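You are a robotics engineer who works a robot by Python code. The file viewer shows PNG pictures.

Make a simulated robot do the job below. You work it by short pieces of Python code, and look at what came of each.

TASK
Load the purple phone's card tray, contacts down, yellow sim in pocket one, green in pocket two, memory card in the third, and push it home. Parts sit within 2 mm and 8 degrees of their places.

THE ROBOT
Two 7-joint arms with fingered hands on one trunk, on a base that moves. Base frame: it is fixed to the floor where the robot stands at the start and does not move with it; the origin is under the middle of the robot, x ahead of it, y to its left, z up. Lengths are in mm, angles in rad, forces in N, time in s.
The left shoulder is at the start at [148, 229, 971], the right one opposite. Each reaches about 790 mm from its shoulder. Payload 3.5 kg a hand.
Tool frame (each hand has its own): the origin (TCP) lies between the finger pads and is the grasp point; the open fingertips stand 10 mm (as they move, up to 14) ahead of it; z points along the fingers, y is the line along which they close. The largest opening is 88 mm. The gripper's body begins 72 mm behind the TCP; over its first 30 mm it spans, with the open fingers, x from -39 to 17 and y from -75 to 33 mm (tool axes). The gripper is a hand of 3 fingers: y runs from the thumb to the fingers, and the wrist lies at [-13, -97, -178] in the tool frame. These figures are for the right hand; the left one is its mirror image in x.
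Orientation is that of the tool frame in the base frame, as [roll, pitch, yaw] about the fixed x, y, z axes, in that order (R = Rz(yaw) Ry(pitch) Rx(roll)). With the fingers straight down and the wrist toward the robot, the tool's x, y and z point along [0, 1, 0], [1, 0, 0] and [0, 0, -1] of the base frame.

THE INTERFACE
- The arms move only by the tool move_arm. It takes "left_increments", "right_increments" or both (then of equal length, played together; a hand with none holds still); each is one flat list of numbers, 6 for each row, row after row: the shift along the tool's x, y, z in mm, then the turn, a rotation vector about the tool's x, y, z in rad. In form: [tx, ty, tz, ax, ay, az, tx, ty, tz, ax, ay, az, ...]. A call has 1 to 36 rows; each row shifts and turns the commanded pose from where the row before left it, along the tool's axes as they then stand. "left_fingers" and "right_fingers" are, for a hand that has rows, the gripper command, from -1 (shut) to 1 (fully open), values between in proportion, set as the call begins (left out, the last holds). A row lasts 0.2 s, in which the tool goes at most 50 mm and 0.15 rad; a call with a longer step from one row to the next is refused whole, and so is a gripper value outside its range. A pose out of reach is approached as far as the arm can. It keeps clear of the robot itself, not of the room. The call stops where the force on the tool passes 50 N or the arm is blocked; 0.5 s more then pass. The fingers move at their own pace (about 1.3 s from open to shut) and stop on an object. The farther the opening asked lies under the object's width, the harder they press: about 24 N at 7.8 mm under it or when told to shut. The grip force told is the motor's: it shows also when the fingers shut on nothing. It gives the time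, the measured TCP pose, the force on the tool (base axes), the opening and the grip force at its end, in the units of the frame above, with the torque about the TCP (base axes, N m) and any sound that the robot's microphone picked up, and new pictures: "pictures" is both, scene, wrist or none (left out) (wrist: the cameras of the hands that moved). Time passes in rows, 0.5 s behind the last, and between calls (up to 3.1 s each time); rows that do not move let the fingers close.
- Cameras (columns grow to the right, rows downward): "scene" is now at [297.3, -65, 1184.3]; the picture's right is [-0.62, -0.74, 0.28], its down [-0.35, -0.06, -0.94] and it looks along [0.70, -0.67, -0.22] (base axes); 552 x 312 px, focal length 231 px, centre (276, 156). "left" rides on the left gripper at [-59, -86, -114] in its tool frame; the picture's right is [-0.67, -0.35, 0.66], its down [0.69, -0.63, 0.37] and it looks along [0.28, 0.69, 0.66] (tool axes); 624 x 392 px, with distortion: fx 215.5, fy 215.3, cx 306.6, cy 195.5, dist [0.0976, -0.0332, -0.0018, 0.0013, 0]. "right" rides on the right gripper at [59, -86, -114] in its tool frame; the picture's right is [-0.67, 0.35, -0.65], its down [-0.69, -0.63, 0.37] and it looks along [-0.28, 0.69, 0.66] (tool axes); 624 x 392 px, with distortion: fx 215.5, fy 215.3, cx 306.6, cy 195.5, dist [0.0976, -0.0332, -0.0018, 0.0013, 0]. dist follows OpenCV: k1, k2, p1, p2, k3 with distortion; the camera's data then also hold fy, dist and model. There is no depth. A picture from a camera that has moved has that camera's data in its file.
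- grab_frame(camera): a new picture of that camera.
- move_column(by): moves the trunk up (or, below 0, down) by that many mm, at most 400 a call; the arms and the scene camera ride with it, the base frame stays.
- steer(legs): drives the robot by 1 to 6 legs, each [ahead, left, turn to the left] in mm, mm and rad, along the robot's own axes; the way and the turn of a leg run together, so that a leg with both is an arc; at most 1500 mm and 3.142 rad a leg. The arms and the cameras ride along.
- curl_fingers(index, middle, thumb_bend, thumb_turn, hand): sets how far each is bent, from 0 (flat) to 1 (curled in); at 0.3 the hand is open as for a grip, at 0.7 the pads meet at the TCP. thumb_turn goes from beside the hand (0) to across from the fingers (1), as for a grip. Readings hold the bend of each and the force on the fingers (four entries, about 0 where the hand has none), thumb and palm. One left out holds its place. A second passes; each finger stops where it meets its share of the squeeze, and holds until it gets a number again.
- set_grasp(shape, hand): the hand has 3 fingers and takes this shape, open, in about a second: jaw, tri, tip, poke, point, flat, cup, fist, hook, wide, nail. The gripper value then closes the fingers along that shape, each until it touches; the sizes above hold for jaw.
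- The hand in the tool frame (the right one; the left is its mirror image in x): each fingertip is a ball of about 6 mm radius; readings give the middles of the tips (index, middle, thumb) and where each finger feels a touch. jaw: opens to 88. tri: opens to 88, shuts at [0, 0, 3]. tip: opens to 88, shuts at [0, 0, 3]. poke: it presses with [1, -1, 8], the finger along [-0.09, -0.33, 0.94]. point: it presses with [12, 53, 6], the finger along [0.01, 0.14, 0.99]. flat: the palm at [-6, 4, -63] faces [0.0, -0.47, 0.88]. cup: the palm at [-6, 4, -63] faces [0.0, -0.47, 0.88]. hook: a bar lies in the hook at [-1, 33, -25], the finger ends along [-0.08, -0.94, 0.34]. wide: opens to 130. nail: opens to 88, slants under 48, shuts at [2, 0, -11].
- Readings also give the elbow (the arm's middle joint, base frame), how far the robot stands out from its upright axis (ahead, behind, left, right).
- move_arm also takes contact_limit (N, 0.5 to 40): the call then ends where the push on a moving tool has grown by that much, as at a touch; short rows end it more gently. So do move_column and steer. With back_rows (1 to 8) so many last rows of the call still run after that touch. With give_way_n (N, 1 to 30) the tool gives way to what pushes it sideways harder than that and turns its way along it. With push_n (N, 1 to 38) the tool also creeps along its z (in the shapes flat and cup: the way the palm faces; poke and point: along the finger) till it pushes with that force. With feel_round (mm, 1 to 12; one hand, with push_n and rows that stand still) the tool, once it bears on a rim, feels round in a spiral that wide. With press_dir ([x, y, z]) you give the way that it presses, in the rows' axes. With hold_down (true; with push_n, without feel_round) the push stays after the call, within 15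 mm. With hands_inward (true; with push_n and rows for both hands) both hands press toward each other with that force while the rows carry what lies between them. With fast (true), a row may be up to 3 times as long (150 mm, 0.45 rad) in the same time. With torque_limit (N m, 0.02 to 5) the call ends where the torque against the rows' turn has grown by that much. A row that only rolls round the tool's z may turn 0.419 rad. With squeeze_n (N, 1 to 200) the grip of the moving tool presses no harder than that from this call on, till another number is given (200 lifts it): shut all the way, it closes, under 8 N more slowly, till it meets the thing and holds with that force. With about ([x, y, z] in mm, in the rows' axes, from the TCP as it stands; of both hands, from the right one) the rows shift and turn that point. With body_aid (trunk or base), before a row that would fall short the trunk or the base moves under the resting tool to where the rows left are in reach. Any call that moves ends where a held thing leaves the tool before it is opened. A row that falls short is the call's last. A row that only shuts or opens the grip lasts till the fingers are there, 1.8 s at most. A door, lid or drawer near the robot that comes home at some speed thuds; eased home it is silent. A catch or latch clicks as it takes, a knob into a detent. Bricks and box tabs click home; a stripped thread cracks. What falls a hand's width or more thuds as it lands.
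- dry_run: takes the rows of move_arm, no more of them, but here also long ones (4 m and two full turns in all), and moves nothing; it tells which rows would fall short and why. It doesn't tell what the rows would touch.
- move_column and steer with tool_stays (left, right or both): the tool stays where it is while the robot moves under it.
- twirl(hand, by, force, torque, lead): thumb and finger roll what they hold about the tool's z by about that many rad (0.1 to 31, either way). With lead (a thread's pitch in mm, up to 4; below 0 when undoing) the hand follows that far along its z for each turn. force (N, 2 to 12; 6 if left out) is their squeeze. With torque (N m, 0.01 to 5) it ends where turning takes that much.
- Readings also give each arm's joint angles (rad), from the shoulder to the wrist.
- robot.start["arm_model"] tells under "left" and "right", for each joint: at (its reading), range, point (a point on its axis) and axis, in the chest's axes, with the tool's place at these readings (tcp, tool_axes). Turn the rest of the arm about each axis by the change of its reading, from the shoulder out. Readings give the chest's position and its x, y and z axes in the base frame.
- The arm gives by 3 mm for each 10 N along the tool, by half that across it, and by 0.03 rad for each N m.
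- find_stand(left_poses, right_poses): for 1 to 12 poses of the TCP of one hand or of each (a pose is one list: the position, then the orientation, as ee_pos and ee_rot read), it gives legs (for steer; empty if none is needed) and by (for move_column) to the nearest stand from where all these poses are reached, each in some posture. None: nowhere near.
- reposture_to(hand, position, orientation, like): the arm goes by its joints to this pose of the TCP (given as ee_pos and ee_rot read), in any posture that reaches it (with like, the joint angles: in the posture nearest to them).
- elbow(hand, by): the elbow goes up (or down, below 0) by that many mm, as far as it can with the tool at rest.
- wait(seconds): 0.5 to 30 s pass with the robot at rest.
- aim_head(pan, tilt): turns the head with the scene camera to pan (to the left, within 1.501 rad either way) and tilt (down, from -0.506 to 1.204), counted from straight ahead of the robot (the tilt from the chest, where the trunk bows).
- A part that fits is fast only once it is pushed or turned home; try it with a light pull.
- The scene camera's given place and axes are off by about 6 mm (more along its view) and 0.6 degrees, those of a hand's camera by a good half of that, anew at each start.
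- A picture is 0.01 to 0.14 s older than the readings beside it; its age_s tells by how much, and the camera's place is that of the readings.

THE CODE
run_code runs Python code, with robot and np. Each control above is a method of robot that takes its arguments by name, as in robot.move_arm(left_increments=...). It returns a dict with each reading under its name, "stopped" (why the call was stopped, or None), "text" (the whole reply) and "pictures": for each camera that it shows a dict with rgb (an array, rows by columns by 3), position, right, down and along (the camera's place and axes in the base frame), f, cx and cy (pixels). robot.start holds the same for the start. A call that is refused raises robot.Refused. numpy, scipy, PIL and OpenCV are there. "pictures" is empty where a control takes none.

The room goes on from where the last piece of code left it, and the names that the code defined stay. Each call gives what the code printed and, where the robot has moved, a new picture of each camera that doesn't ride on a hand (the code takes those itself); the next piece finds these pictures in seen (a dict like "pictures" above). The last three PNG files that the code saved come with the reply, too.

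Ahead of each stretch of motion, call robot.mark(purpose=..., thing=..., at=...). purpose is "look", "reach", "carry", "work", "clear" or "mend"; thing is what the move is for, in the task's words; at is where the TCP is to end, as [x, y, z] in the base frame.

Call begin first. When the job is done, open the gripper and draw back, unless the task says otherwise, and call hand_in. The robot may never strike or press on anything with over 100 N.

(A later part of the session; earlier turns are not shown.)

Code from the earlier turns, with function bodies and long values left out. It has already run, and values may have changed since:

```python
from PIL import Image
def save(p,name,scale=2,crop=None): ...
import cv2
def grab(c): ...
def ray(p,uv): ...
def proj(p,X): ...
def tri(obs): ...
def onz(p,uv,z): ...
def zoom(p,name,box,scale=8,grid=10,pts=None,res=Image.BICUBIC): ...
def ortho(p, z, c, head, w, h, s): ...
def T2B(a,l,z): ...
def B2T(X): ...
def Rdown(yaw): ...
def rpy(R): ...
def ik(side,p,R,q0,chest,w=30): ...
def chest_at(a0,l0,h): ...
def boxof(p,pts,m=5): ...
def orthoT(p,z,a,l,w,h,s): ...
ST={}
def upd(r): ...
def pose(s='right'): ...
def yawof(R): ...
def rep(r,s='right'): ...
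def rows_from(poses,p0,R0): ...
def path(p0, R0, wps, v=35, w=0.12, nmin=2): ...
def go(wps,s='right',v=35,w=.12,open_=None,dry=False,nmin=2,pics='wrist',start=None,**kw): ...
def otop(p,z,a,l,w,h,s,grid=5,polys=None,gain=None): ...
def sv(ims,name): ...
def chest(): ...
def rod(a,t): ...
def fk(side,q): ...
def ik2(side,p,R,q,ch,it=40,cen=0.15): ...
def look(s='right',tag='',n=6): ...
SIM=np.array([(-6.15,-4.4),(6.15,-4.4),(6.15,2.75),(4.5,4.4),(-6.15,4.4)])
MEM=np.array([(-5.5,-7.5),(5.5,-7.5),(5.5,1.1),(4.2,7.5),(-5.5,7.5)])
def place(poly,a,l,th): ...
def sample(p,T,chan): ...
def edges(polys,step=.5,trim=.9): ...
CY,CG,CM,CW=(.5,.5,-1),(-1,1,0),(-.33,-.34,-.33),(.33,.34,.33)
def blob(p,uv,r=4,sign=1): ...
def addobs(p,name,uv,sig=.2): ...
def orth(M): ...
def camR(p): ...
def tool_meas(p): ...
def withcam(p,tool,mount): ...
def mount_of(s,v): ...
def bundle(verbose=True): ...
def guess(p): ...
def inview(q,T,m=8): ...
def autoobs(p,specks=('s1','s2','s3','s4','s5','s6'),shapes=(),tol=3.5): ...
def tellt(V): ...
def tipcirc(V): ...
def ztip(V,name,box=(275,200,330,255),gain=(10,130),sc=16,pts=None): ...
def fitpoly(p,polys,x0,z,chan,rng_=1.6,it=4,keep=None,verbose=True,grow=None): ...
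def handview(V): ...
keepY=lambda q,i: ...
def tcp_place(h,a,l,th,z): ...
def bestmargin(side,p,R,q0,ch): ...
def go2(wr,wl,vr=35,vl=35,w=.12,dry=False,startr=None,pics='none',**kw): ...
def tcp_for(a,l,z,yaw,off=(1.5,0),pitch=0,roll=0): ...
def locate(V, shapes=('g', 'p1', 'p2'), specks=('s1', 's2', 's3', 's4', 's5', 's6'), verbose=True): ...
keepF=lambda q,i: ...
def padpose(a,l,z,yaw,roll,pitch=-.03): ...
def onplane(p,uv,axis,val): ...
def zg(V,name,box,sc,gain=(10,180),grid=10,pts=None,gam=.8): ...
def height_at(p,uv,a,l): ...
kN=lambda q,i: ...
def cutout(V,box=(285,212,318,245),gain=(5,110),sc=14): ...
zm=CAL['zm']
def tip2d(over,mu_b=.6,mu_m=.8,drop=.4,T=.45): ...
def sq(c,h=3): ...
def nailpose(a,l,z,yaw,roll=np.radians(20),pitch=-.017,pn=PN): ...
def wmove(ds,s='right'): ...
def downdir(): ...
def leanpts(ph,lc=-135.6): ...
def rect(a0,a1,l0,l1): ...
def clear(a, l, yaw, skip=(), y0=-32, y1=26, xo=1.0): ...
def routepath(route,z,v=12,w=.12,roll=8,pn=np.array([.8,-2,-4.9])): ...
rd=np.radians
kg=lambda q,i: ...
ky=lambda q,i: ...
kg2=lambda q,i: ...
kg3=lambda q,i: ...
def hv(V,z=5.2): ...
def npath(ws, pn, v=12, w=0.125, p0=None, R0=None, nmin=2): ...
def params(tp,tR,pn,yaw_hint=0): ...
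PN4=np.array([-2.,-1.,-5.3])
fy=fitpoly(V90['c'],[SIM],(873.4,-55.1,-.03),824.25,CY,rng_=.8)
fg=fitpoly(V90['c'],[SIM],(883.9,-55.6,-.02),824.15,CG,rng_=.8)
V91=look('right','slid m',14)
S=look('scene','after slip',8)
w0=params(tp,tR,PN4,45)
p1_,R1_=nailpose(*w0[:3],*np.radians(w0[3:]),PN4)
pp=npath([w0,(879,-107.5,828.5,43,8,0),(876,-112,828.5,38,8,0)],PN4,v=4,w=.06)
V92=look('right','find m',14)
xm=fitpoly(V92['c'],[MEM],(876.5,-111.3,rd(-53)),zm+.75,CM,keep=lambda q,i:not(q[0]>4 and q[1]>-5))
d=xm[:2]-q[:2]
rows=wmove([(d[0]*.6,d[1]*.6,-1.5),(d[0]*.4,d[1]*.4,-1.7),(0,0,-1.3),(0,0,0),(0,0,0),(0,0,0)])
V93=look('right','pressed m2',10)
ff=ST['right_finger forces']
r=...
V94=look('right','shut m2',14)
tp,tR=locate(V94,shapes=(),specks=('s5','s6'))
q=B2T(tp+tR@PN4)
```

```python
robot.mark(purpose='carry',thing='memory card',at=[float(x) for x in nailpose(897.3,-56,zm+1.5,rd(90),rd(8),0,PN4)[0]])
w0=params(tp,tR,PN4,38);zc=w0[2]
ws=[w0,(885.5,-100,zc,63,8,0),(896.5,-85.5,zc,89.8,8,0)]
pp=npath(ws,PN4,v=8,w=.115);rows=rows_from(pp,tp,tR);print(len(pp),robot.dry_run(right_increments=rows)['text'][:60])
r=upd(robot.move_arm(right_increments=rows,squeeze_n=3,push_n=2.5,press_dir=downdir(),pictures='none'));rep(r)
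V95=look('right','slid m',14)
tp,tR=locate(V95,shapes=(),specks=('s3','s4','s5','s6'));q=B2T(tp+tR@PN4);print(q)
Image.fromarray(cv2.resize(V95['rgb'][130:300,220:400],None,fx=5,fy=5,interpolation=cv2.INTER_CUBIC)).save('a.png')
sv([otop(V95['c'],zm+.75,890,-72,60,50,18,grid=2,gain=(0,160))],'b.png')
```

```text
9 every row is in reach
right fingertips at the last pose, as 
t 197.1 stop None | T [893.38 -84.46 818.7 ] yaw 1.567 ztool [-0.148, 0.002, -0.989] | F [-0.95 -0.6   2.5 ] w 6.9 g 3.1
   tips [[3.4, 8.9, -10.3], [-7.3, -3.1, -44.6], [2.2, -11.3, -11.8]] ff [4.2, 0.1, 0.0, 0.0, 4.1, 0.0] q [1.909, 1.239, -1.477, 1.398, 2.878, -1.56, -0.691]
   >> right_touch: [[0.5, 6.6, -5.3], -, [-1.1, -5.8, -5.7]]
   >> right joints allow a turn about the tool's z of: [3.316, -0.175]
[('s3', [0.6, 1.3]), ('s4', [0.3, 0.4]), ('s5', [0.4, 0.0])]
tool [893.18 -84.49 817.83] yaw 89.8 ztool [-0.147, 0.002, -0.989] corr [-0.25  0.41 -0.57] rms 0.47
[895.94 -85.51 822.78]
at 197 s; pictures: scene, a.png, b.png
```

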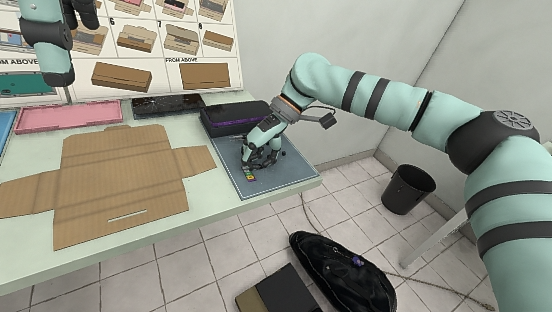

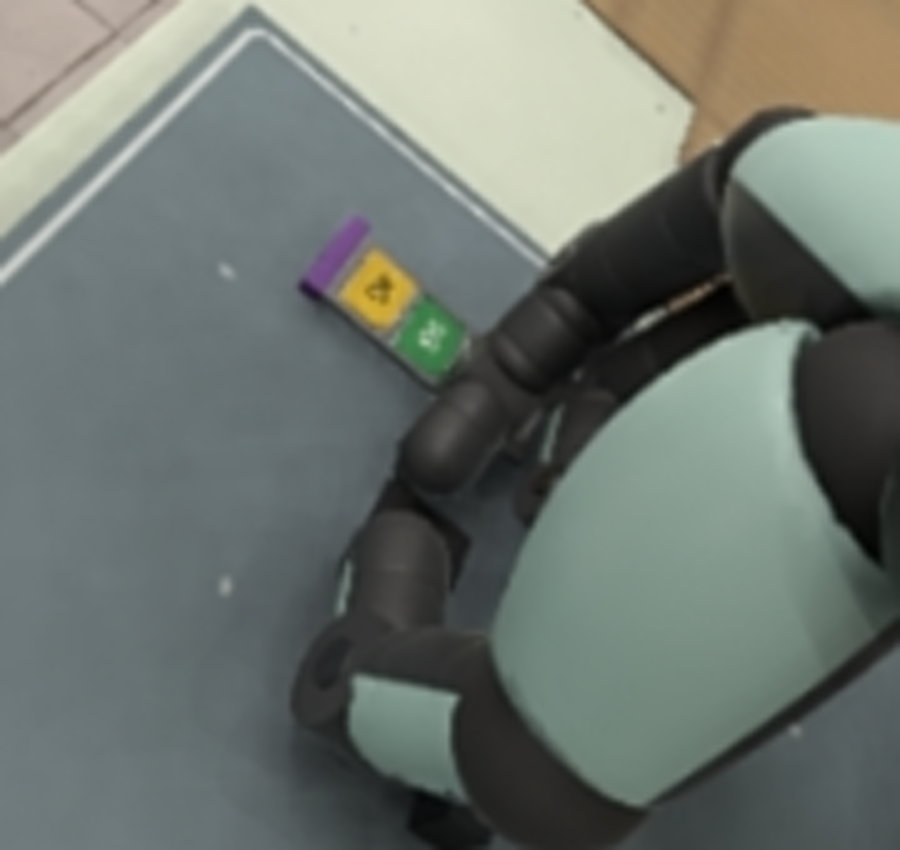

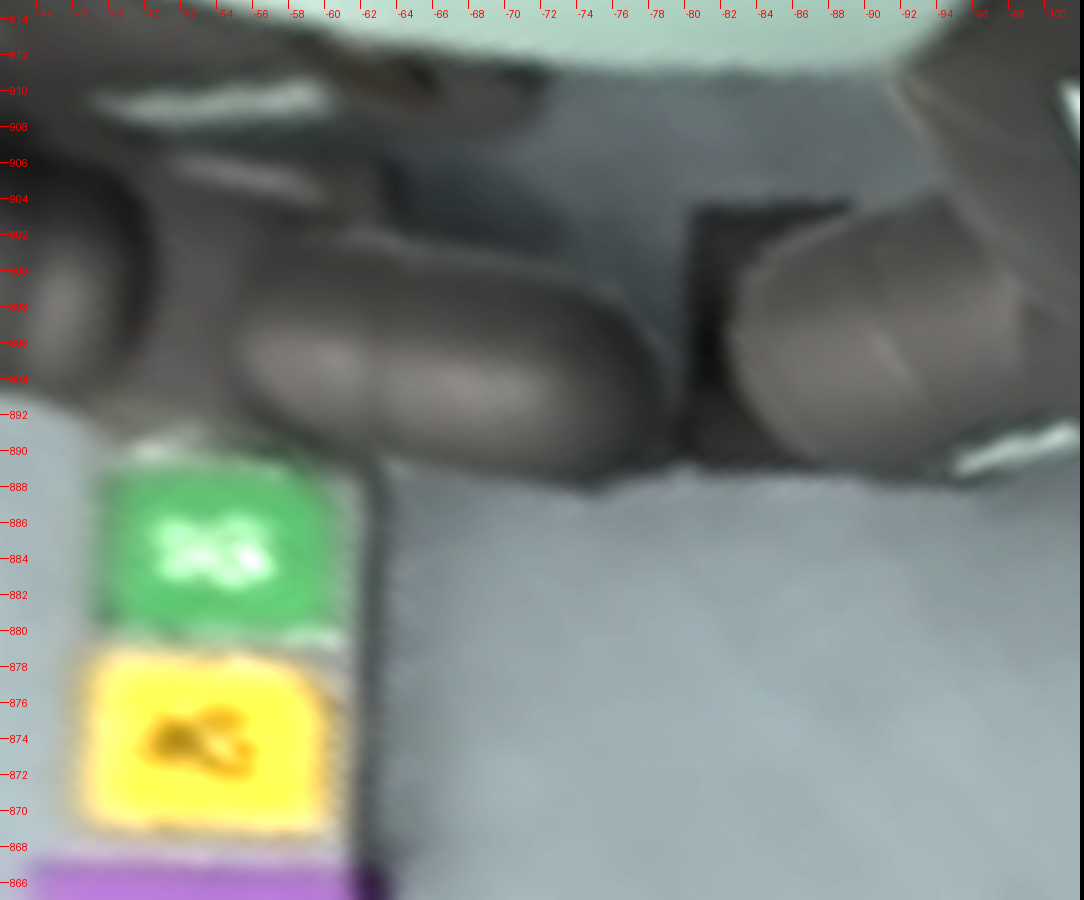

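```python
km=lambda q,i:(q[0]<-5.4 and q[1]>-1) or (q[1]>7.4 and q[0]<1.5) or (q[1]<-7.4 and -4<q[0]<1)
def traypos(V,g0=(884,-54.8),y0=(873.6,-54.2)):
    a=fitpoly(V['c'],[SIM],(*y0,-.03),824.25,CY);b=fitpoly(V['c'],[SIM],(*g0,-.02),824.15,CG,keep=lambda q,i:q[1]<4.2 or q[0]<0)
    d=((a[:2]-fy[:2])+(b[:2]-fg[:2]))/2;print('tray offset',d.round(2),'-> MEM at',(np.array([897.3,-56.04])+d).round(2));return np.array([897.3,-56.04])+d
tm_=traypos(V95)
xm=fitpoly(V95['c'],[MEM],(896.25,-85.5,0),zm+.8,CM,keep=km,grow=0.0,rng_=1.2)
PM=tR.T@(T2B(xm[0],xm[1],zm)-tp);print(PM)
w0=params(tp,tR,PM,90);yw=w0[3]+(-1.7-np.degrees(xm[2]))*.8;print(yw)
ws=[w0,(xm[0],xm[1]+.8,zm+3.2,w0[3],8,0),(xm[0]+.3,-74,zm+4.3,w0[3],8,0),(tm_[0],-61,zm+4.1,yw,8,0),(tm_[0],tm_[1]-.2,zm+3.1,yw,8,0)]
pp=npath(ws,PM,v=8,w=.12);print(len(pp))
sv([otop(V95['c'],zm+.8,896,-85,24,26,24,grid=2,gain=(0,110),polys=[place(MEM,*xm[:3])])],'b.png')
```

```text
fit a 873.47 l -54.24 th -1.72 deg grow -0.00  rms 0.12 n 68/68
fit a 883.98 l -55.00 th 0.15 deg grow 0.06  rms 0.11 n 60/60
tray offset [0.09 0.75] -> MEM at [897.39 -55.29]
fit a 896.16 l -85.82 th 1.11 deg grow 0.00  rms 0.08 n 38/38
[-2.23 -1.31 -5.3 ]
87.5674697845685
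6
at 197 s; pictures: b.png
```

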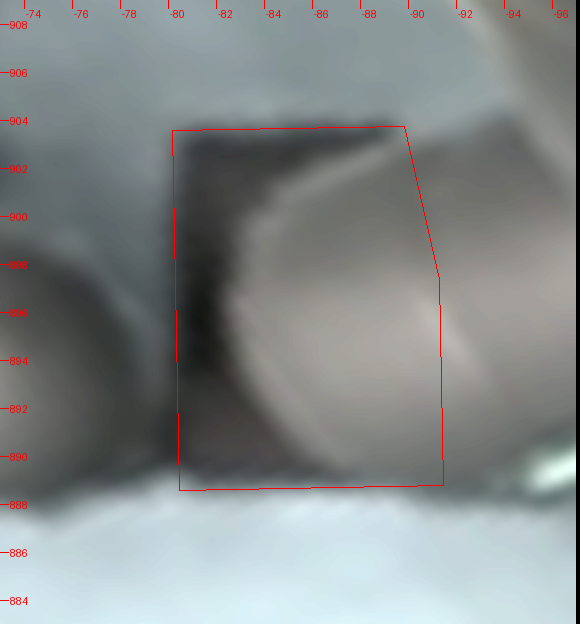

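```python
yw=88.4
ws=[w0,(xm[0],xm[1]+.8,zm+3.3,w0[3],8,0),(xm[0]+.3,-74,zm+4.5,w0[3],8,0),(tm_[0],-61,zm+4.3,yw,8,0),(tm_[0],tm_[1]-.3,zm+3.3,yw,8,0)]
pp=npath(ws,PM,v=7,w=.12);print(len(pp))
r=upd(robot.move_arm(right_increments=rows_from(pp,tp,tR),squeeze_n=2,pictures='none'));rep(r)
V96=look('right','over p3',14)
tp,tR=locate(V96,shapes=(),specks=('s4','s5'));q=B2T(tp+tR@PM);print(q)
tm_=traypos(V96)
xm=fitpoly(V96['c'],[MEM],(q[0],q[1],-.02),q[2]+.5,CM,keep=km,grow=0.0,rng_=1.2)
Image.fromarray(cv2.resize(V96['rgb'][130:300,220:400],None,fx=5,fy=5,interpolation=cv2.INTER_CUBIC)).save('a.png')
sv([otop(V96['c'],824.1,890,-55,26,42,22,grid=2,gain=(0,170),polys=[place(MEM,*tm_,-.03)]),otop(V96['c'],q[2]+.5,890,-55,26,42,22,grid=2,gain=(0,110),polys=[place(MEM,*xm[:3])])],'b.png')
```

```text
7
t 198.8 stop None | T [893.82 -55.51 820.3 ] yaw 1.551 ztool [-0.139, 0.0, -0.99] | F [ 0.37  0.15 -0.1 ] w 6.4 g 1.7
   tips [[3.4, 8.9, -10.3], [-7.6, -3.2, -44.0], [2.2, -11.3, -11.8]] ff [2.5, 0.0, 0.0, 0.1, 2.1, 0.0] q [1.833, 1.19, -1.323, 1.435, 2.766, -1.546, -0.564]
   >> right_touch: [[0.5, 5.8, -4.9], -, [-2.1, -5.8, -5.7]]
   >> right joints allow a turn about the tool's z of: [3.316, -0.349]
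[('s4', [0.2, -0.1]), ('s5', [0.3, -0.2])]
tool [894.9  -54.87 819.79] yaw 88.8 ztool [-0.138, 0.0, -0.99] corr [-0.06 -0.08 -0.14] rms 0.17
[897.82 -56.23 824.74]
fit a 873.62 l -54.51 th -1.28 deg grow -0.00  rms 0.12 n 68/68
fit a 884.16 l -55.18 th -0.17 deg grow 0.01  rms 0.09 n 60/60
tray offset [0.25 0.53] -> MEM at [897.55 -55.51]
fit a 898.08 l -56.06 th 0.37 deg grow 0.00  rms 0.12 n 38/38
at 199 s; pictures: scene, a.png, b.png
```

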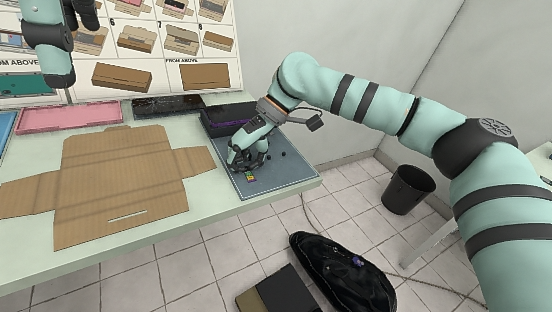

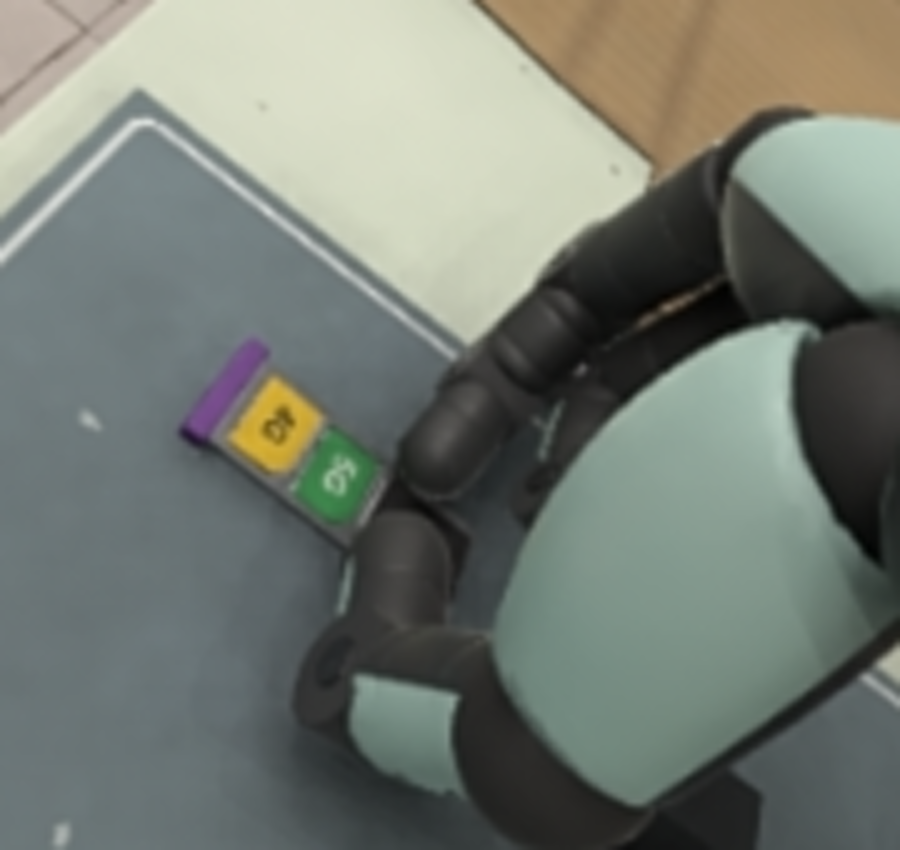

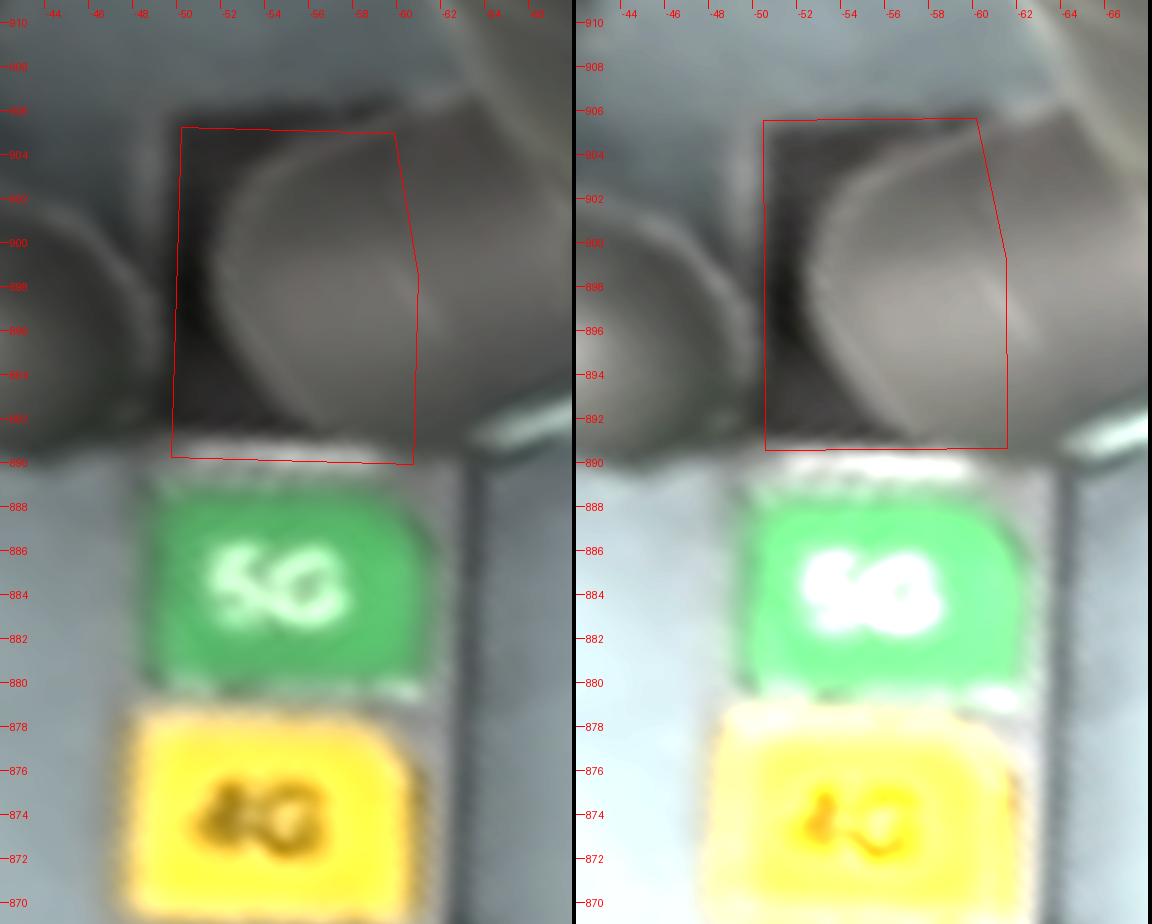

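```python
w0=params(tp,tR,PM,90)
wp=[nailpose(w0[0]-.5,w0[1]+.5,w0[2]+.15,rd(w0[3]-1.9),rd(w0[4]),rd(w0[5]),PM)]
r=upd(robot.move_arm(right_increments=rows_from(wp,tp,tR)+[0]*6,pictures='none'));rep(r)
V97=look('right','over p3 b',14)
tp,tR=locate(V97,shapes=(),specks=('s4','s5'));q=B2T(tp+tR@PM);print(q)
tm_=traypos(V97)
xm=fitpoly(V97['c'],[MEM],(q[0],q[1],-.02),q[2]+.5,CM,keep=km,grow=0.0,rng_=1.2)
sv([otop(V97['c'],824.1,892,-55,26,36,22,grid=2,gain=(0,170),polys=[place(MEM,*tm_,-.03)]),otop(V97['c'],q[2]+.5,892,-55,26,36,22,grid=2,gain=(0,110),polys=[place(MEM,*xm[:3])])],'b.png')
```

```text
t 199.2 stop None | T [893.78 -54.34 820.4 ] yaw 1.516 ztool [-0.143, 0.007, -0.99] | F [0.37 0.69 0.3 ] w 6.4 g 1.9
   tips [[3.4, 8.9, -10.3], [-7.6, -3.2, -44.0], [2.2, -11.3, -11.8]] ff [2.1, 0.0, 0.0, 0.0, 2.1, 0.1] q [1.831, 1.204, -1.323, 1.457, 2.747, -1.511, -0.543]
   >> right_touch: [[-1.1, 5.3, -6.2], -, [-1.4, -6.1, -6.6]]
   >> right joints allow a turn about the tool's z of: [3.142, -0.349]
[('s4', [-0.8, 0.4]), ('s5', [-0.5, 0.2])]
tool [894.13 -54.35 819.75] yaw 86.9 ztool [-0.142, 0.007, -0.99] corr [0.2  0.25 0.11] rms 0.22
[897.01 -55.81 824.68]
fit a 873.56 l -54.63 th -1.66 deg grow -0.04  rms 0.09 n 68/68
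fit a 884.05 l -55.28 th 0.65 deg grow -0.02  rms 0.07 n 60/60
tray offset [0.17 0.42] -> MEM at [897.47 -55.62]
fit a 896.83 l -55.69 th -1.37 deg grow 0.00  rms 0.12 n 38/38
at 199 s; pictures: scene, b.png
```

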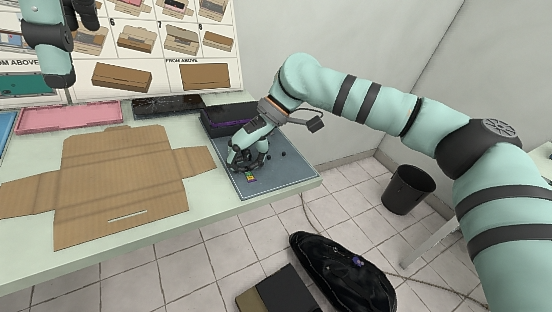

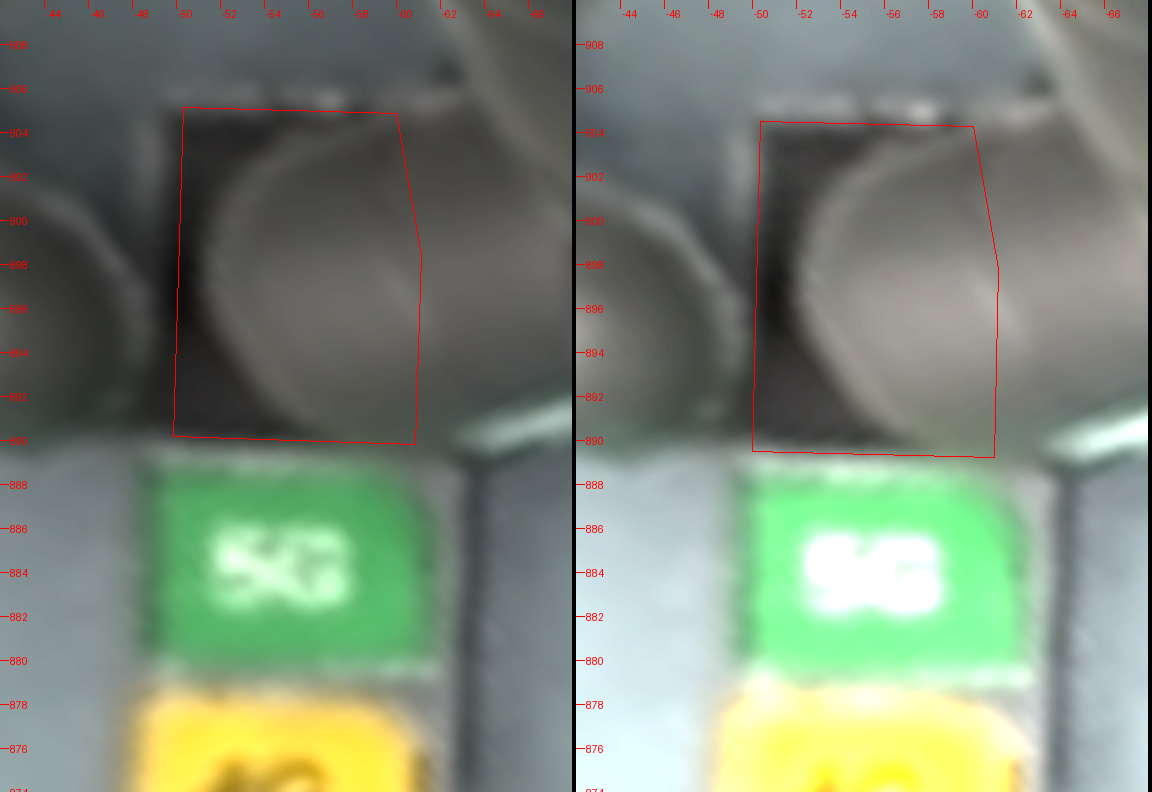

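```python
r=upd(robot.move_arm(right_increments=wmove([(.5,0,0),(0,0,0)]),pictures='none'));rep(r)
V98=look('right','over p3 c',14)
tp,tR=locate(V98,shapes=(),specks=('s4','s5'));q=B2T(tp+tR@PM);print(q)
tm_=traypos(V98)
xm=fitpoly(V98['c'],[MEM],(q[0],q[1],-.02),q[2]+.5,CM,keep=km,grow=0.0,rng_=1.2)
sv([otop(V98['c'],824.1,892,-55,26,36,22,grid=2,gain=(0,170),polys=[place(MEM,*tm_,-.03)]),otop(V98['c'],q[2]+.5,892,-55,26,36,22,grid=2,gain=(0,110),polys=[place(MEM,*xm[:3])])],'b.png')
```

```text
t 199.7 stop None | T [895.41 -54.11 819.8 ] yaw 1.514 ztool [-0.143, 0.008, -0.99] | F [-0.63  1.04  1.  ] w 6.8 g 2.3
   tips [[3.4, 8.9, -10.3], [-7.6, -3.2, -44.0], [2.2, -11.3, -11.8]] ff [3.3, 0.0, 0.0, 0.1, 2.2, 0.0] q [1.829, 1.201, -1.323, 1.452, 2.747, -1.513, -0.545]
   >> right_touch: [[1.1, 5.5, -4.3], -, [-1.4, -6.2, -5.7]]
   >> right joints allow a turn about the tool's z of: [3.142, -0.349]
[('s4', [-0.1, 1.0]), ('s5', [0.0, 0.6])]
tool [894.9  -54.15 819.3 ] yaw 86.8 ztool [-0.142, 0.006, -0.99] corr [-0.19  0.36 -0.01] rms 0.26
[897.78 -55.61 824.24]
fit a 873.69 l -54.64 th -1.81 deg grow -0.02  rms 0.09 n 68/68
fit a 884.20 l -55.32 th -0.23 deg grow 0.00  rms 0.08 n 60/60
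tray offset [0.31 0.39] -> MEM at [897.61 -55.65]
fit a 897.99 l -55.52 th -2.05 deg grow -0.00  rms 0.13 n 38/38
at 200 s; pictures: scene, b.png
```

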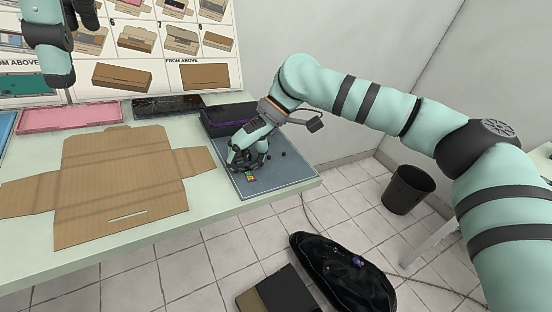

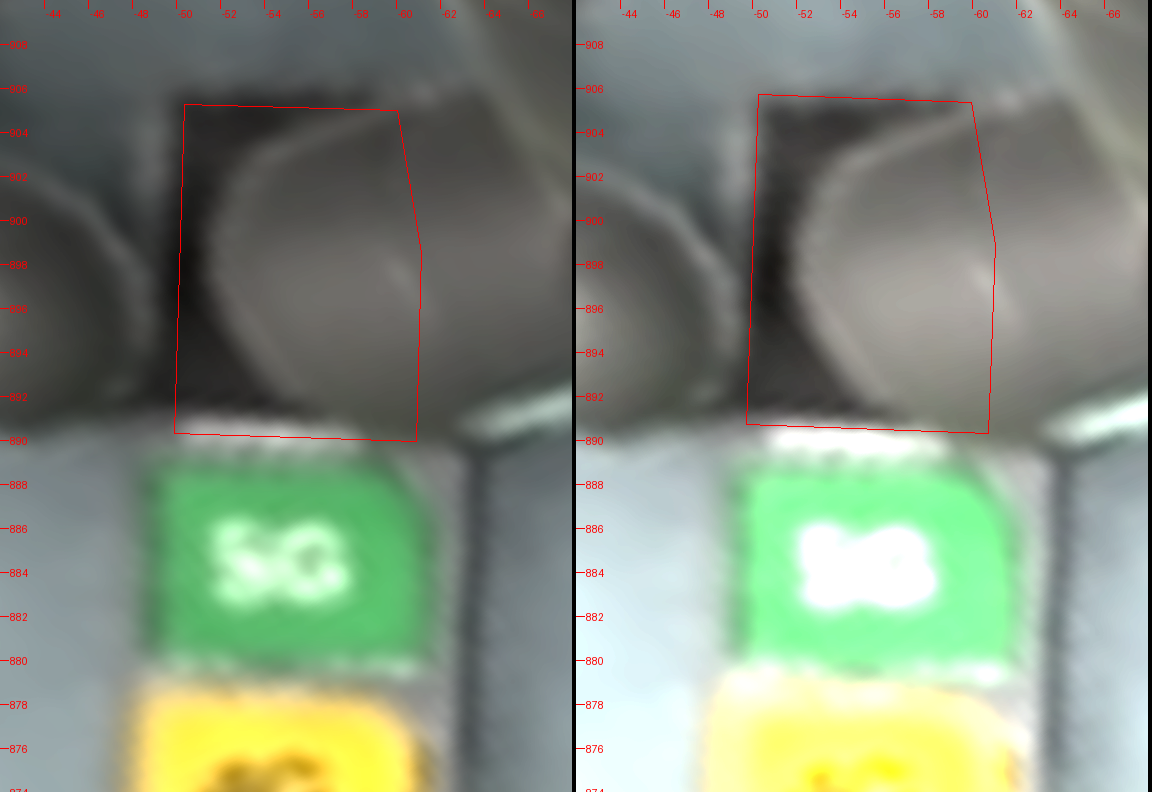

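```python
r=upd(robot.move_arm(right_increments=wmove([(-.18,-.05,.3),(0,0,0)]),pictures='none'));rep(r)
V99=look('right','over p3 d',14)
tp,tR=locate(V99,shapes=(),specks=('s4','s5'));q=B2T(tp+tR@PM);print(q)
tm_=traypos(V99)
xm=fitpoly(V99['c'],[MEM],(q[0],q[1],-.02),q[2]+.5,CM,keep=km,grow=0.0,rng_=1.2)
sv([otop(V99['c'],824.1,892,-55,26,36,22,grid=2,gain=(0,170),polys=[place(MEM,*tm_,-.03)]),otop(V99['c'],q[2]+.5,892,-55,26,36,22,grid=2,gain=(0,110),polys=[place(MEM,*xm[:3])])],'b.png')
```

```text
t 200.2 stop None | T [895.23 -54.72 819.  ] yaw 1.514 ztool [-0.143, 0.008, -0.99] | F [-0.06  0.41 -0.4 ] w 6.3 g 2.2
   tips [[3.4, 8.9, -10.3], [-7.6, -3.2, -44.0], [2.2, -11.3, -11.8]] ff [2.1, 0.0, 0.0, 0.0, 1.9, 0.0] q [1.831, 1.201, -1.323, 1.452, 2.747, -1.515, -0.545]
   >> right_touch: [[-0.9, 4.5, -5.5], -, [-1.2, -6.2, -5.9]]
   >> right joints allow a turn about the tool's z of: [3.142, -0.349]
[('s4', [-2.0, 0.5]), ('s5', [-1.5, 0.5])]
tool [895.21 -54.52 819.07] yaw 86.8 ztool [-0.143, 0.006, -0.99] corr [0.56 0.48 0.45] rms 0.53
[898.1  -55.99 824.01]
fit a 873.65 l -54.81 th -1.69 deg grow -0.04  rms 0.10 n 68/68
fit a 884.12 l -55.47 th 0.24 deg grow -0.02  rms 0.09 n 60/60
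tray offset [0.25 0.23] -> MEM at [897.55 -55.81]
fit a 898.37 l -55.85 th -1.53 deg grow 0.00  rms 0.10 n 38/38
at 200 s; pictures: scene, b.png
```

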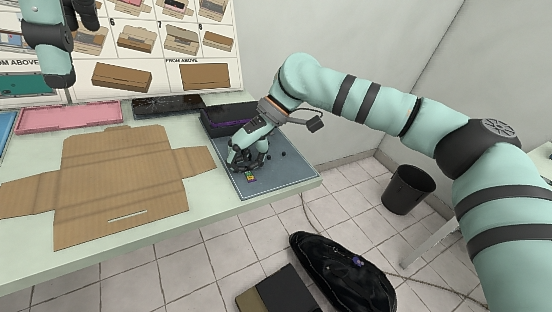

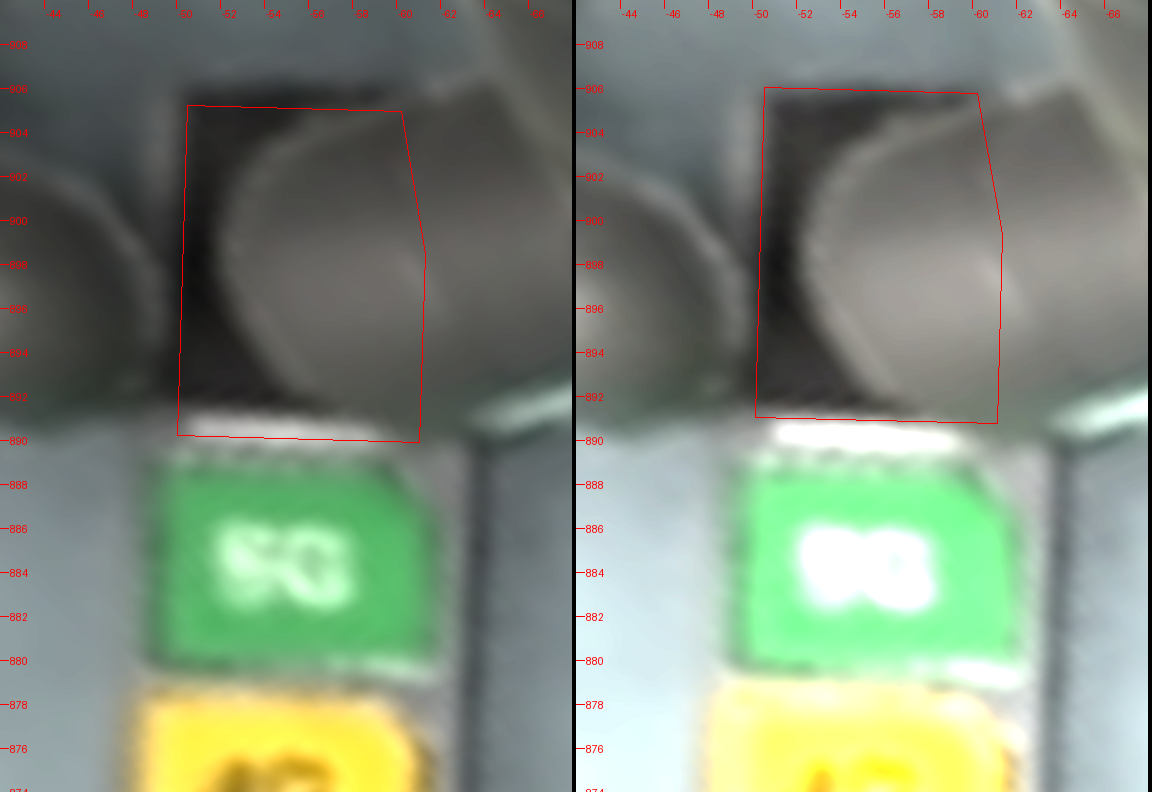

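```python
r=upd(robot.move_arm(right_increments=wmove([(-.45,.05,0),(0,0,0),(0,0,0),(0,0,0)]),pictures='none'));rep(r)
V100=look('right','over p3 e',10)
tp,tR=locate(V100,shapes=(),specks=('s4','s5'));q=B2T(tp+tR@PM);print(q)
tm_=traypos(V100)
xm=fitpoly(V100['c'],[MEM],(q[0],q[1],-.02),q[2]+.5,CM,keep=km,grow=0.0,rng_=1.2)
err=(xm[:2]+q[:2])/2-tm_;print('err',err)
ims=[otop(V100['c'],824.1,892,-55,26,36,22,grid=2,gain=(0,170),polys=[place(MEM,*tm_,-.03)])]
if np.abs(err).max()<.3:
    robot.mark(purpose='clear',thing='memory card',at=[float(x) for x in tp+T2B(0,0,4)])
    r=upd(robot.move_arm(right_increments=wmove([(0,0,0),(0,0,0),(0,0,1.5),(0,0,2.5)]),right_fingers=21/44-1,pictures='none'));rep(r)
    V101=look('right','released p3',14)
    tp,tR=locate(V101,shapes=(),specks=('s4','s5'));tm_=traypos(V101)
    ims.append(otop(V101['c'],824.1,892,-55,26,36,22,grid=2,gain=(0,170),polys=[place(MEM,*tm_,-.03)]))
sv(ims,'b.png')
```

```text
t 201.1 stop None | T [894.7  -52.89 819.7 ] yaw 1.514 ztool [-0.143, 0.008, -0.99] | F [-0.37 -0.15  0.7 ] w 6.3 g 1.4
   tips [[3.4, 8.9, -10.3], [-7.6, -3.2, -44.0], [2.2, -11.3, -11.8]] ff [2.0, 0.0, 0.1, 0.0, 2.0, 0.1] q [1.831, 1.201, -1.323, 1.454, 2.747, -1.513, -0.541]
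   >> right_touch: [[-1.2, 4.9, -6.0], -, [-0.9, -6.5, -6.0]]
   >> right joints allow a turn about the tool's z of: [3.142, -0.349]
[('s4', [0.5, -0.8]), ('s5', [0.4, -0.4])]
tool [895.03 -53.46 819.49] yaw 86.8 ztool [-0.143, 0.007, -0.99] corr [-0.04 -0.36 -0.  ] rms 0.23
[897.91 -54.93 824.42]
fit a 873.67 l -54.80 th -1.78 deg grow -0.04  rms 0.09 n 68/68
fit a 884.16 l -55.45 th 0.80 deg grow 0.01  rms 0.07 n 60/60
tray offset [0.28 0.25] -> MEM at [897.58 -55.79]
fit a 898.21 l -54.99 th -0.45 deg grow 0.00  rms 0.18 n 31/38
err [0.48 0.83]
at 201 s; pictures: scene, b.png
```

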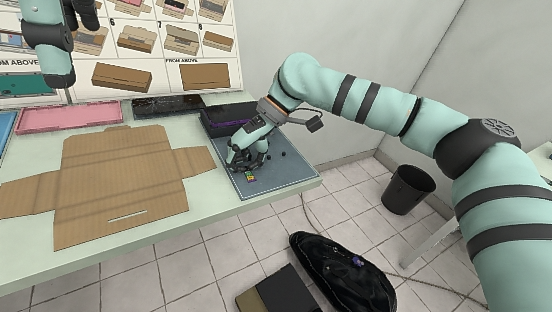

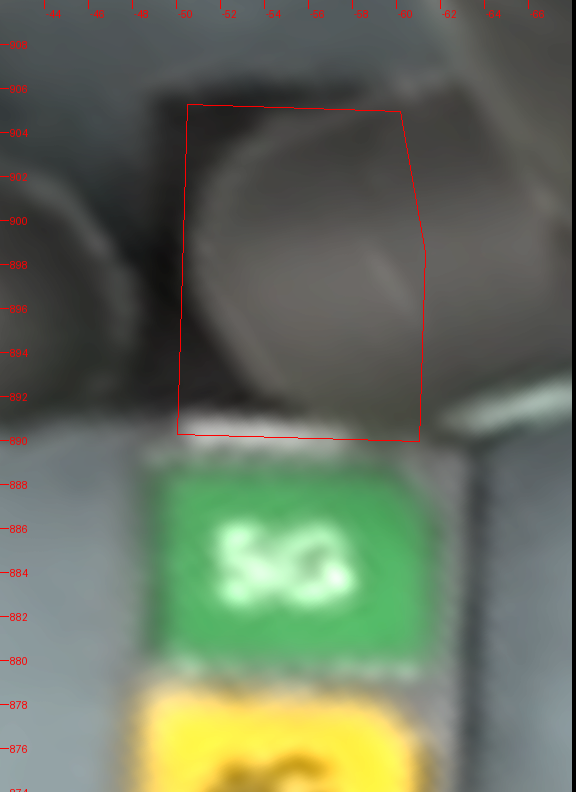

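```python
def measure_m(tag):
    global tp,tR,q,tm_,xm
    V=look('right',tag,10)
    tp,tR=locate(V,shapes=(),specks=('s4','s5'),verbose=False);q=B2T(tp+tR@PM)
    tm_=traypos(V)
    xm=fitpoly(V['c'],[MEM],(q[0],q[1],-.02),q[2]+.5,CM,keep=km,grow=0.0,rng_=1.2)
    err=(xm[:2]+q[:2])/2-tm_;print(q,'err',err.round(2));return V,err
r=upd(robot.move_arm(right_increments=wmove([(-.45,-.7,0),(0,0,0)]),pictures='none'));rep(r)
V101,err=measure_m('over p3 f')
ims=[otop(V101['c'],824.1,892,-55,26,36,22,grid=2,gain=(0,170),polys=[place(MEM,*tm_,-.03)])]
if np.abs(err).max()<.3:
    robot.mark(purpose='clear',thing='memory card',at=[float(x) for x in tp+T2B(0,0,4)])
    r=upd(robot.move_arm(right_increments=wmove([(0,0,0),(0,0,0),(0,0,1.5),(0,0,2.5)]),right_fingers=21/44-1,pictures='none'));rep(r)
    V102=look('right','released p3',14)
    tp,tR=locate(V102,shapes=(),specks=('s4','s5'));tm_=traypos(V102)
    ims.append(otop(V102['c'],824.1,892,-55,26,36,22,grid=2,gain=(0,170),polys=[place(MEM,*tm_,-.03)]))
sv(ims,'b.png')
```

```text
t 201.6 stop None | T [894.7  -52.89 819.7 ] yaw 1.514 ztool [-0.143, 0.008, -0.99] | F [-0.37 -0.69  0.3 ] w 6.3 g 2.2
   tips [[3.4, 8.9, -10.3], [-7.6, -3.2, -44.0], [2.2, -11.3, -11.8]] ff [2.0, 0.0, 0.0, 0.1, 2.1, 0.0] q [1.831, 1.201, -1.323, 1.454, 2.747, -1.513, -0.541]
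   >> right_touch: [[-1.1, 4.3, -5.7], -, [-1.3, -5.9, -6.0]]
   >> right joints allow a turn about the tool's z of: [3.142, -0.349]
[('s4', [0.5, -0.8]), ('s5', [0.4, -0.4])]
fit a 873.67 l -54.82 th -1.63 deg grow -0.04  rms 0.08 n 68/68
fit a 884.17 l -55.48 th 0.39 deg grow -0.01  rms 0.08 n 60/60
tray offset [0.28 0.23] -> MEM at [897.58 -55.81]
fit a 898.20 l -55.02 th -1.07 deg grow 0.00  rms 0.16 n 32/38
[897.93 -54.94 824.38] err [0.48 0.83]
at 202 s; pictures: scene, b.png
```

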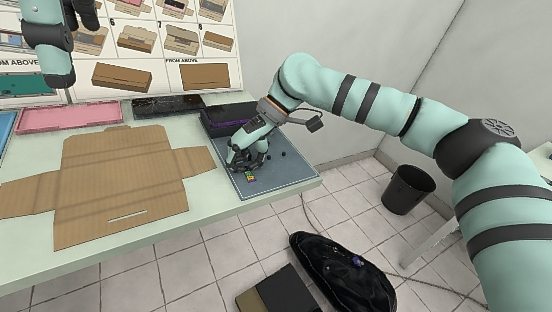

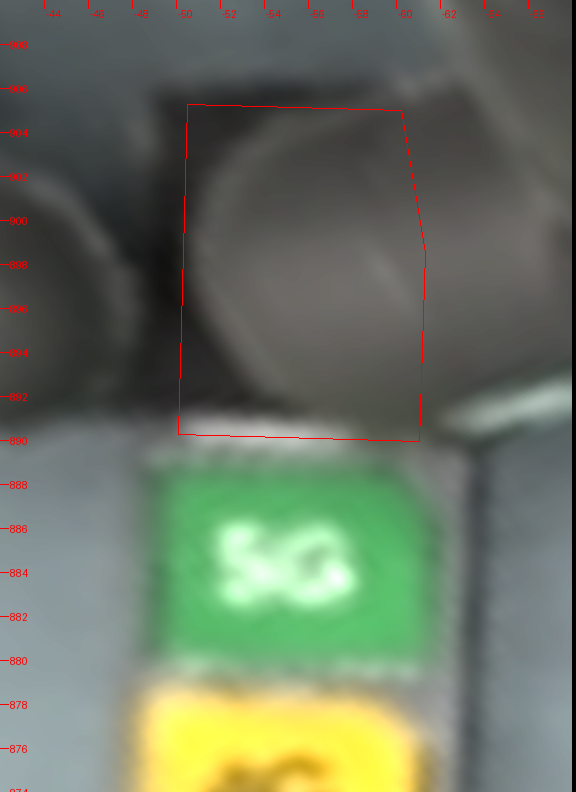

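```python
r=upd(robot.move_arm(right_increments=wmove([(-.3,-.3,0),(0,0,0),(0,0,0)]),pictures='none'));rep(r)
V102,err=measure_m('over p3 g')
ims=[otop(V102['c'],824.1,892,-55,26,36,22,grid=2,gain=(0,170),polys=[place(MEM,*tm_,-.03)])]
sv(ims,'b.png')
```

```text
t 202.3 stop None | T [892.52 -54.41 820.9 ] yaw 1.514 ztool [-0.143, 0.008, -0.99] | F [-0.39  0.71  0.4 ] w 6.3 g 2.3
   tips [[3.4, 8.9, -10.3], [-7.6, -3.2, -44.0], [2.2, -11.3, -11.8]] ff [2.0, 0.0, 0.1, 0.1, 1.9, 0.0] q [1.829, 1.206, -1.321, 1.464, 2.745, -1.51, -0.539]
   >> right_touch: [[-1.2, 5.5, -6.0], -, [-0.9, -5.7, -6.1]]
   >> right joints allow a turn about the tool's z of: [3.142, -0.349]
[('s4', [-0.1, 0.7]), ('s5', [0.1, 0.0])]
fit a 873.73 l -54.53 th -1.48 deg grow 0.01  rms 0.10 n 68/68
fit a 884.38 l -55.24 th -1.15 deg grow 0.08  rms 0.11 n 60/60
tray offset [0.42 0.49] -> MEM at [897.72 -55.55]
fit a 895.75 l -55.26 th -1.45 deg grow 0.00  rms 0.15 n 31/38
[895.79 -55.45 825.44] err [-1.95  0.19]
at 202 s; pictures: scene, b.png
```

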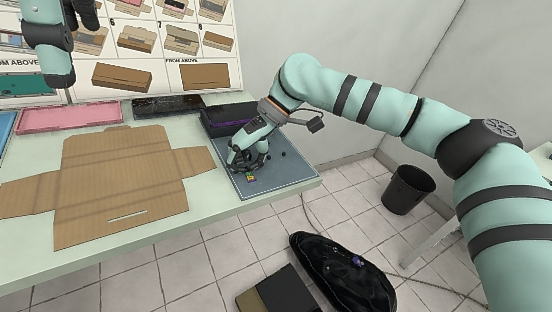

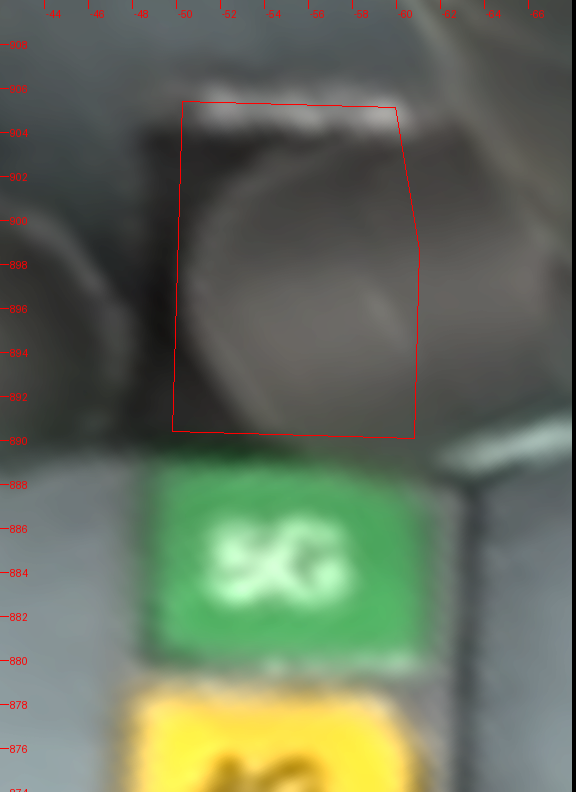

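```python
w0=params(tp,tR,PM,90);print(np.round(w0,2))
wp=[nailpose(w0[0],w0[1]-.1,w0[2]-.2,rd(w0[3]),rd(w0[4]+3.5),rd(w0[5]),PM),nailpose(w0[0]+.2,w0[1]-.15,w0[2]-.9,rd(w0[3]),rd(w0[4]+6),rd(w0[5]),PM)]
r=upd(robot.move_arm(right_increments=rows_from(wp,tp,tR)+[0]*12,pictures='none'));rep(r)
V103,err=measure_m('dipped')
sv([otop(V103['c'],823.9,892,-55,26,36,22,grid=2,gain=(0,170),polys=[place(MEM,*tm_,-.03)])],'b.png')
```

```text
[895.79 -55.45 825.44  86.81   8.17   0.06]
t 203.2 stop None | T [892.76 -54.75 821.  ] yaw 1.515 ztool [-0.241, 0.013, -0.97] | F [0.07 0.35 1.4 ] w 6.2 g 1.8
   tips [[2.9, 8.0, -9.8], [-7.6, -3.2, -44.0], [2.4, -10.8, -10.7]] ff [1.2, 0.1, 0.1, 0.0, 1.8, 0.0] q [1.801, 1.148, -1.264, 1.363, 2.819, -1.665, -0.447]
   >> right_touch: [[-0.5, 3.9, -4.1], -, [-2.4, -6.6, -4.9]]
   >> right joints allow a turn about the tool's z of: [3.142, -0.175]
[('s4', [-0.5, -0.9]), ('s5', [-0.3, -0.6])]
fit a 874.20 l -54.94 th -0.59 deg grow -0.05  rms 0.11 n 68/68
fit a 884.55 l -55.49 th -0.37 deg grow 0.01  rms 0.09 n 60/60
tray offset [0.74 0.16] -> MEM at [898.04 -55.88]
fit a 896.61 l -56.22 th -5.76 deg grow -0.00  rms 0.21 n 33/38
[896.61 -56.26 824.54] err [-1.43 -0.35]
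at 203 s; pictures: scene, b.png
```

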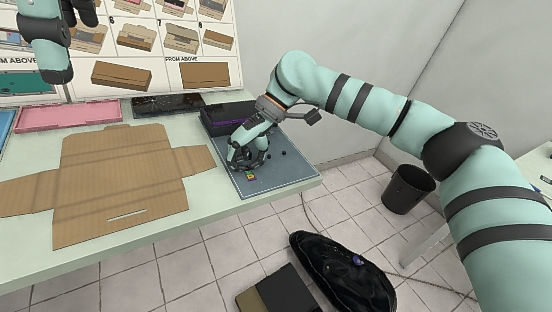

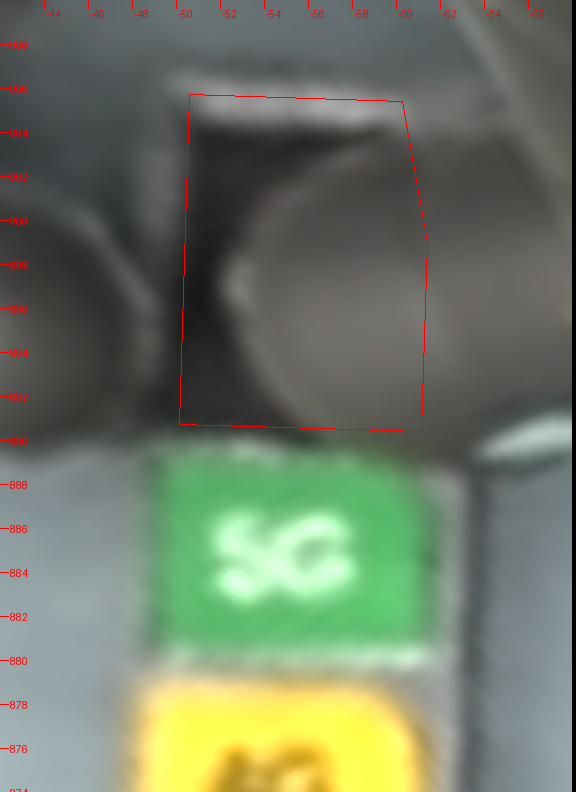

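```python
r=upd(robot.move_arm(right_increments=wmove([(.8,0,0),(.8,0,0),(.6,0,0),(0,0,0)]),pictures='none'));rep(r)
V104,err=measure_m('forward')
sv([otop(V104['c'],823.9,892,-55,26,36,22,grid=2,gain=(0,170),polys=[place(MEM,*tm_,-.03)])],'b.png')
```

```text
t 204.1 stop None | T [894.95 -53.76 819.5 ] yaw 1.516 ztool [-0.241, 0.011, -0.97] | F [-1.47 -0.37  2.  ] w 6.2 g 1.9
   tips [[2.9, 8.0, -9.8], [-7.6, -3.2, -44.0], [2.7, -11.4, -11.9]] ff [1.5, 0.0, 0.0, 0.1, 3.5, 0.0] q [1.756, 1.126, -1.192, 1.346, 2.789, -1.703, -0.414]
   >> right_touch: [[-1.8, 3.8, -4.8], -, [-1.1, -7.1, -5.4]]
   >> right joints allow a turn about the tool's z of: [3.142, -0.175]
[('s4', [0.5, -0.3]), ('s5', [0.6, -0.0])]
fit a 874.96 l -55.06 th -1.09 deg grow -0.07  rms 0.09 n 68/68
fit a 885.19 l -55.37 th 0.27 deg grow -0.00  rms 0.08 n 60/60
tray offset [1.44 0.16] -> MEM at [898.74 -55.88]
fit a 898.53 l -55.90 th -5.71 deg grow -0.00  rms 0.24 n 38/38
[898.85 -55.73 823.95] err [-0.05  0.07]
at 204 s; pictures: scene, b.png
```

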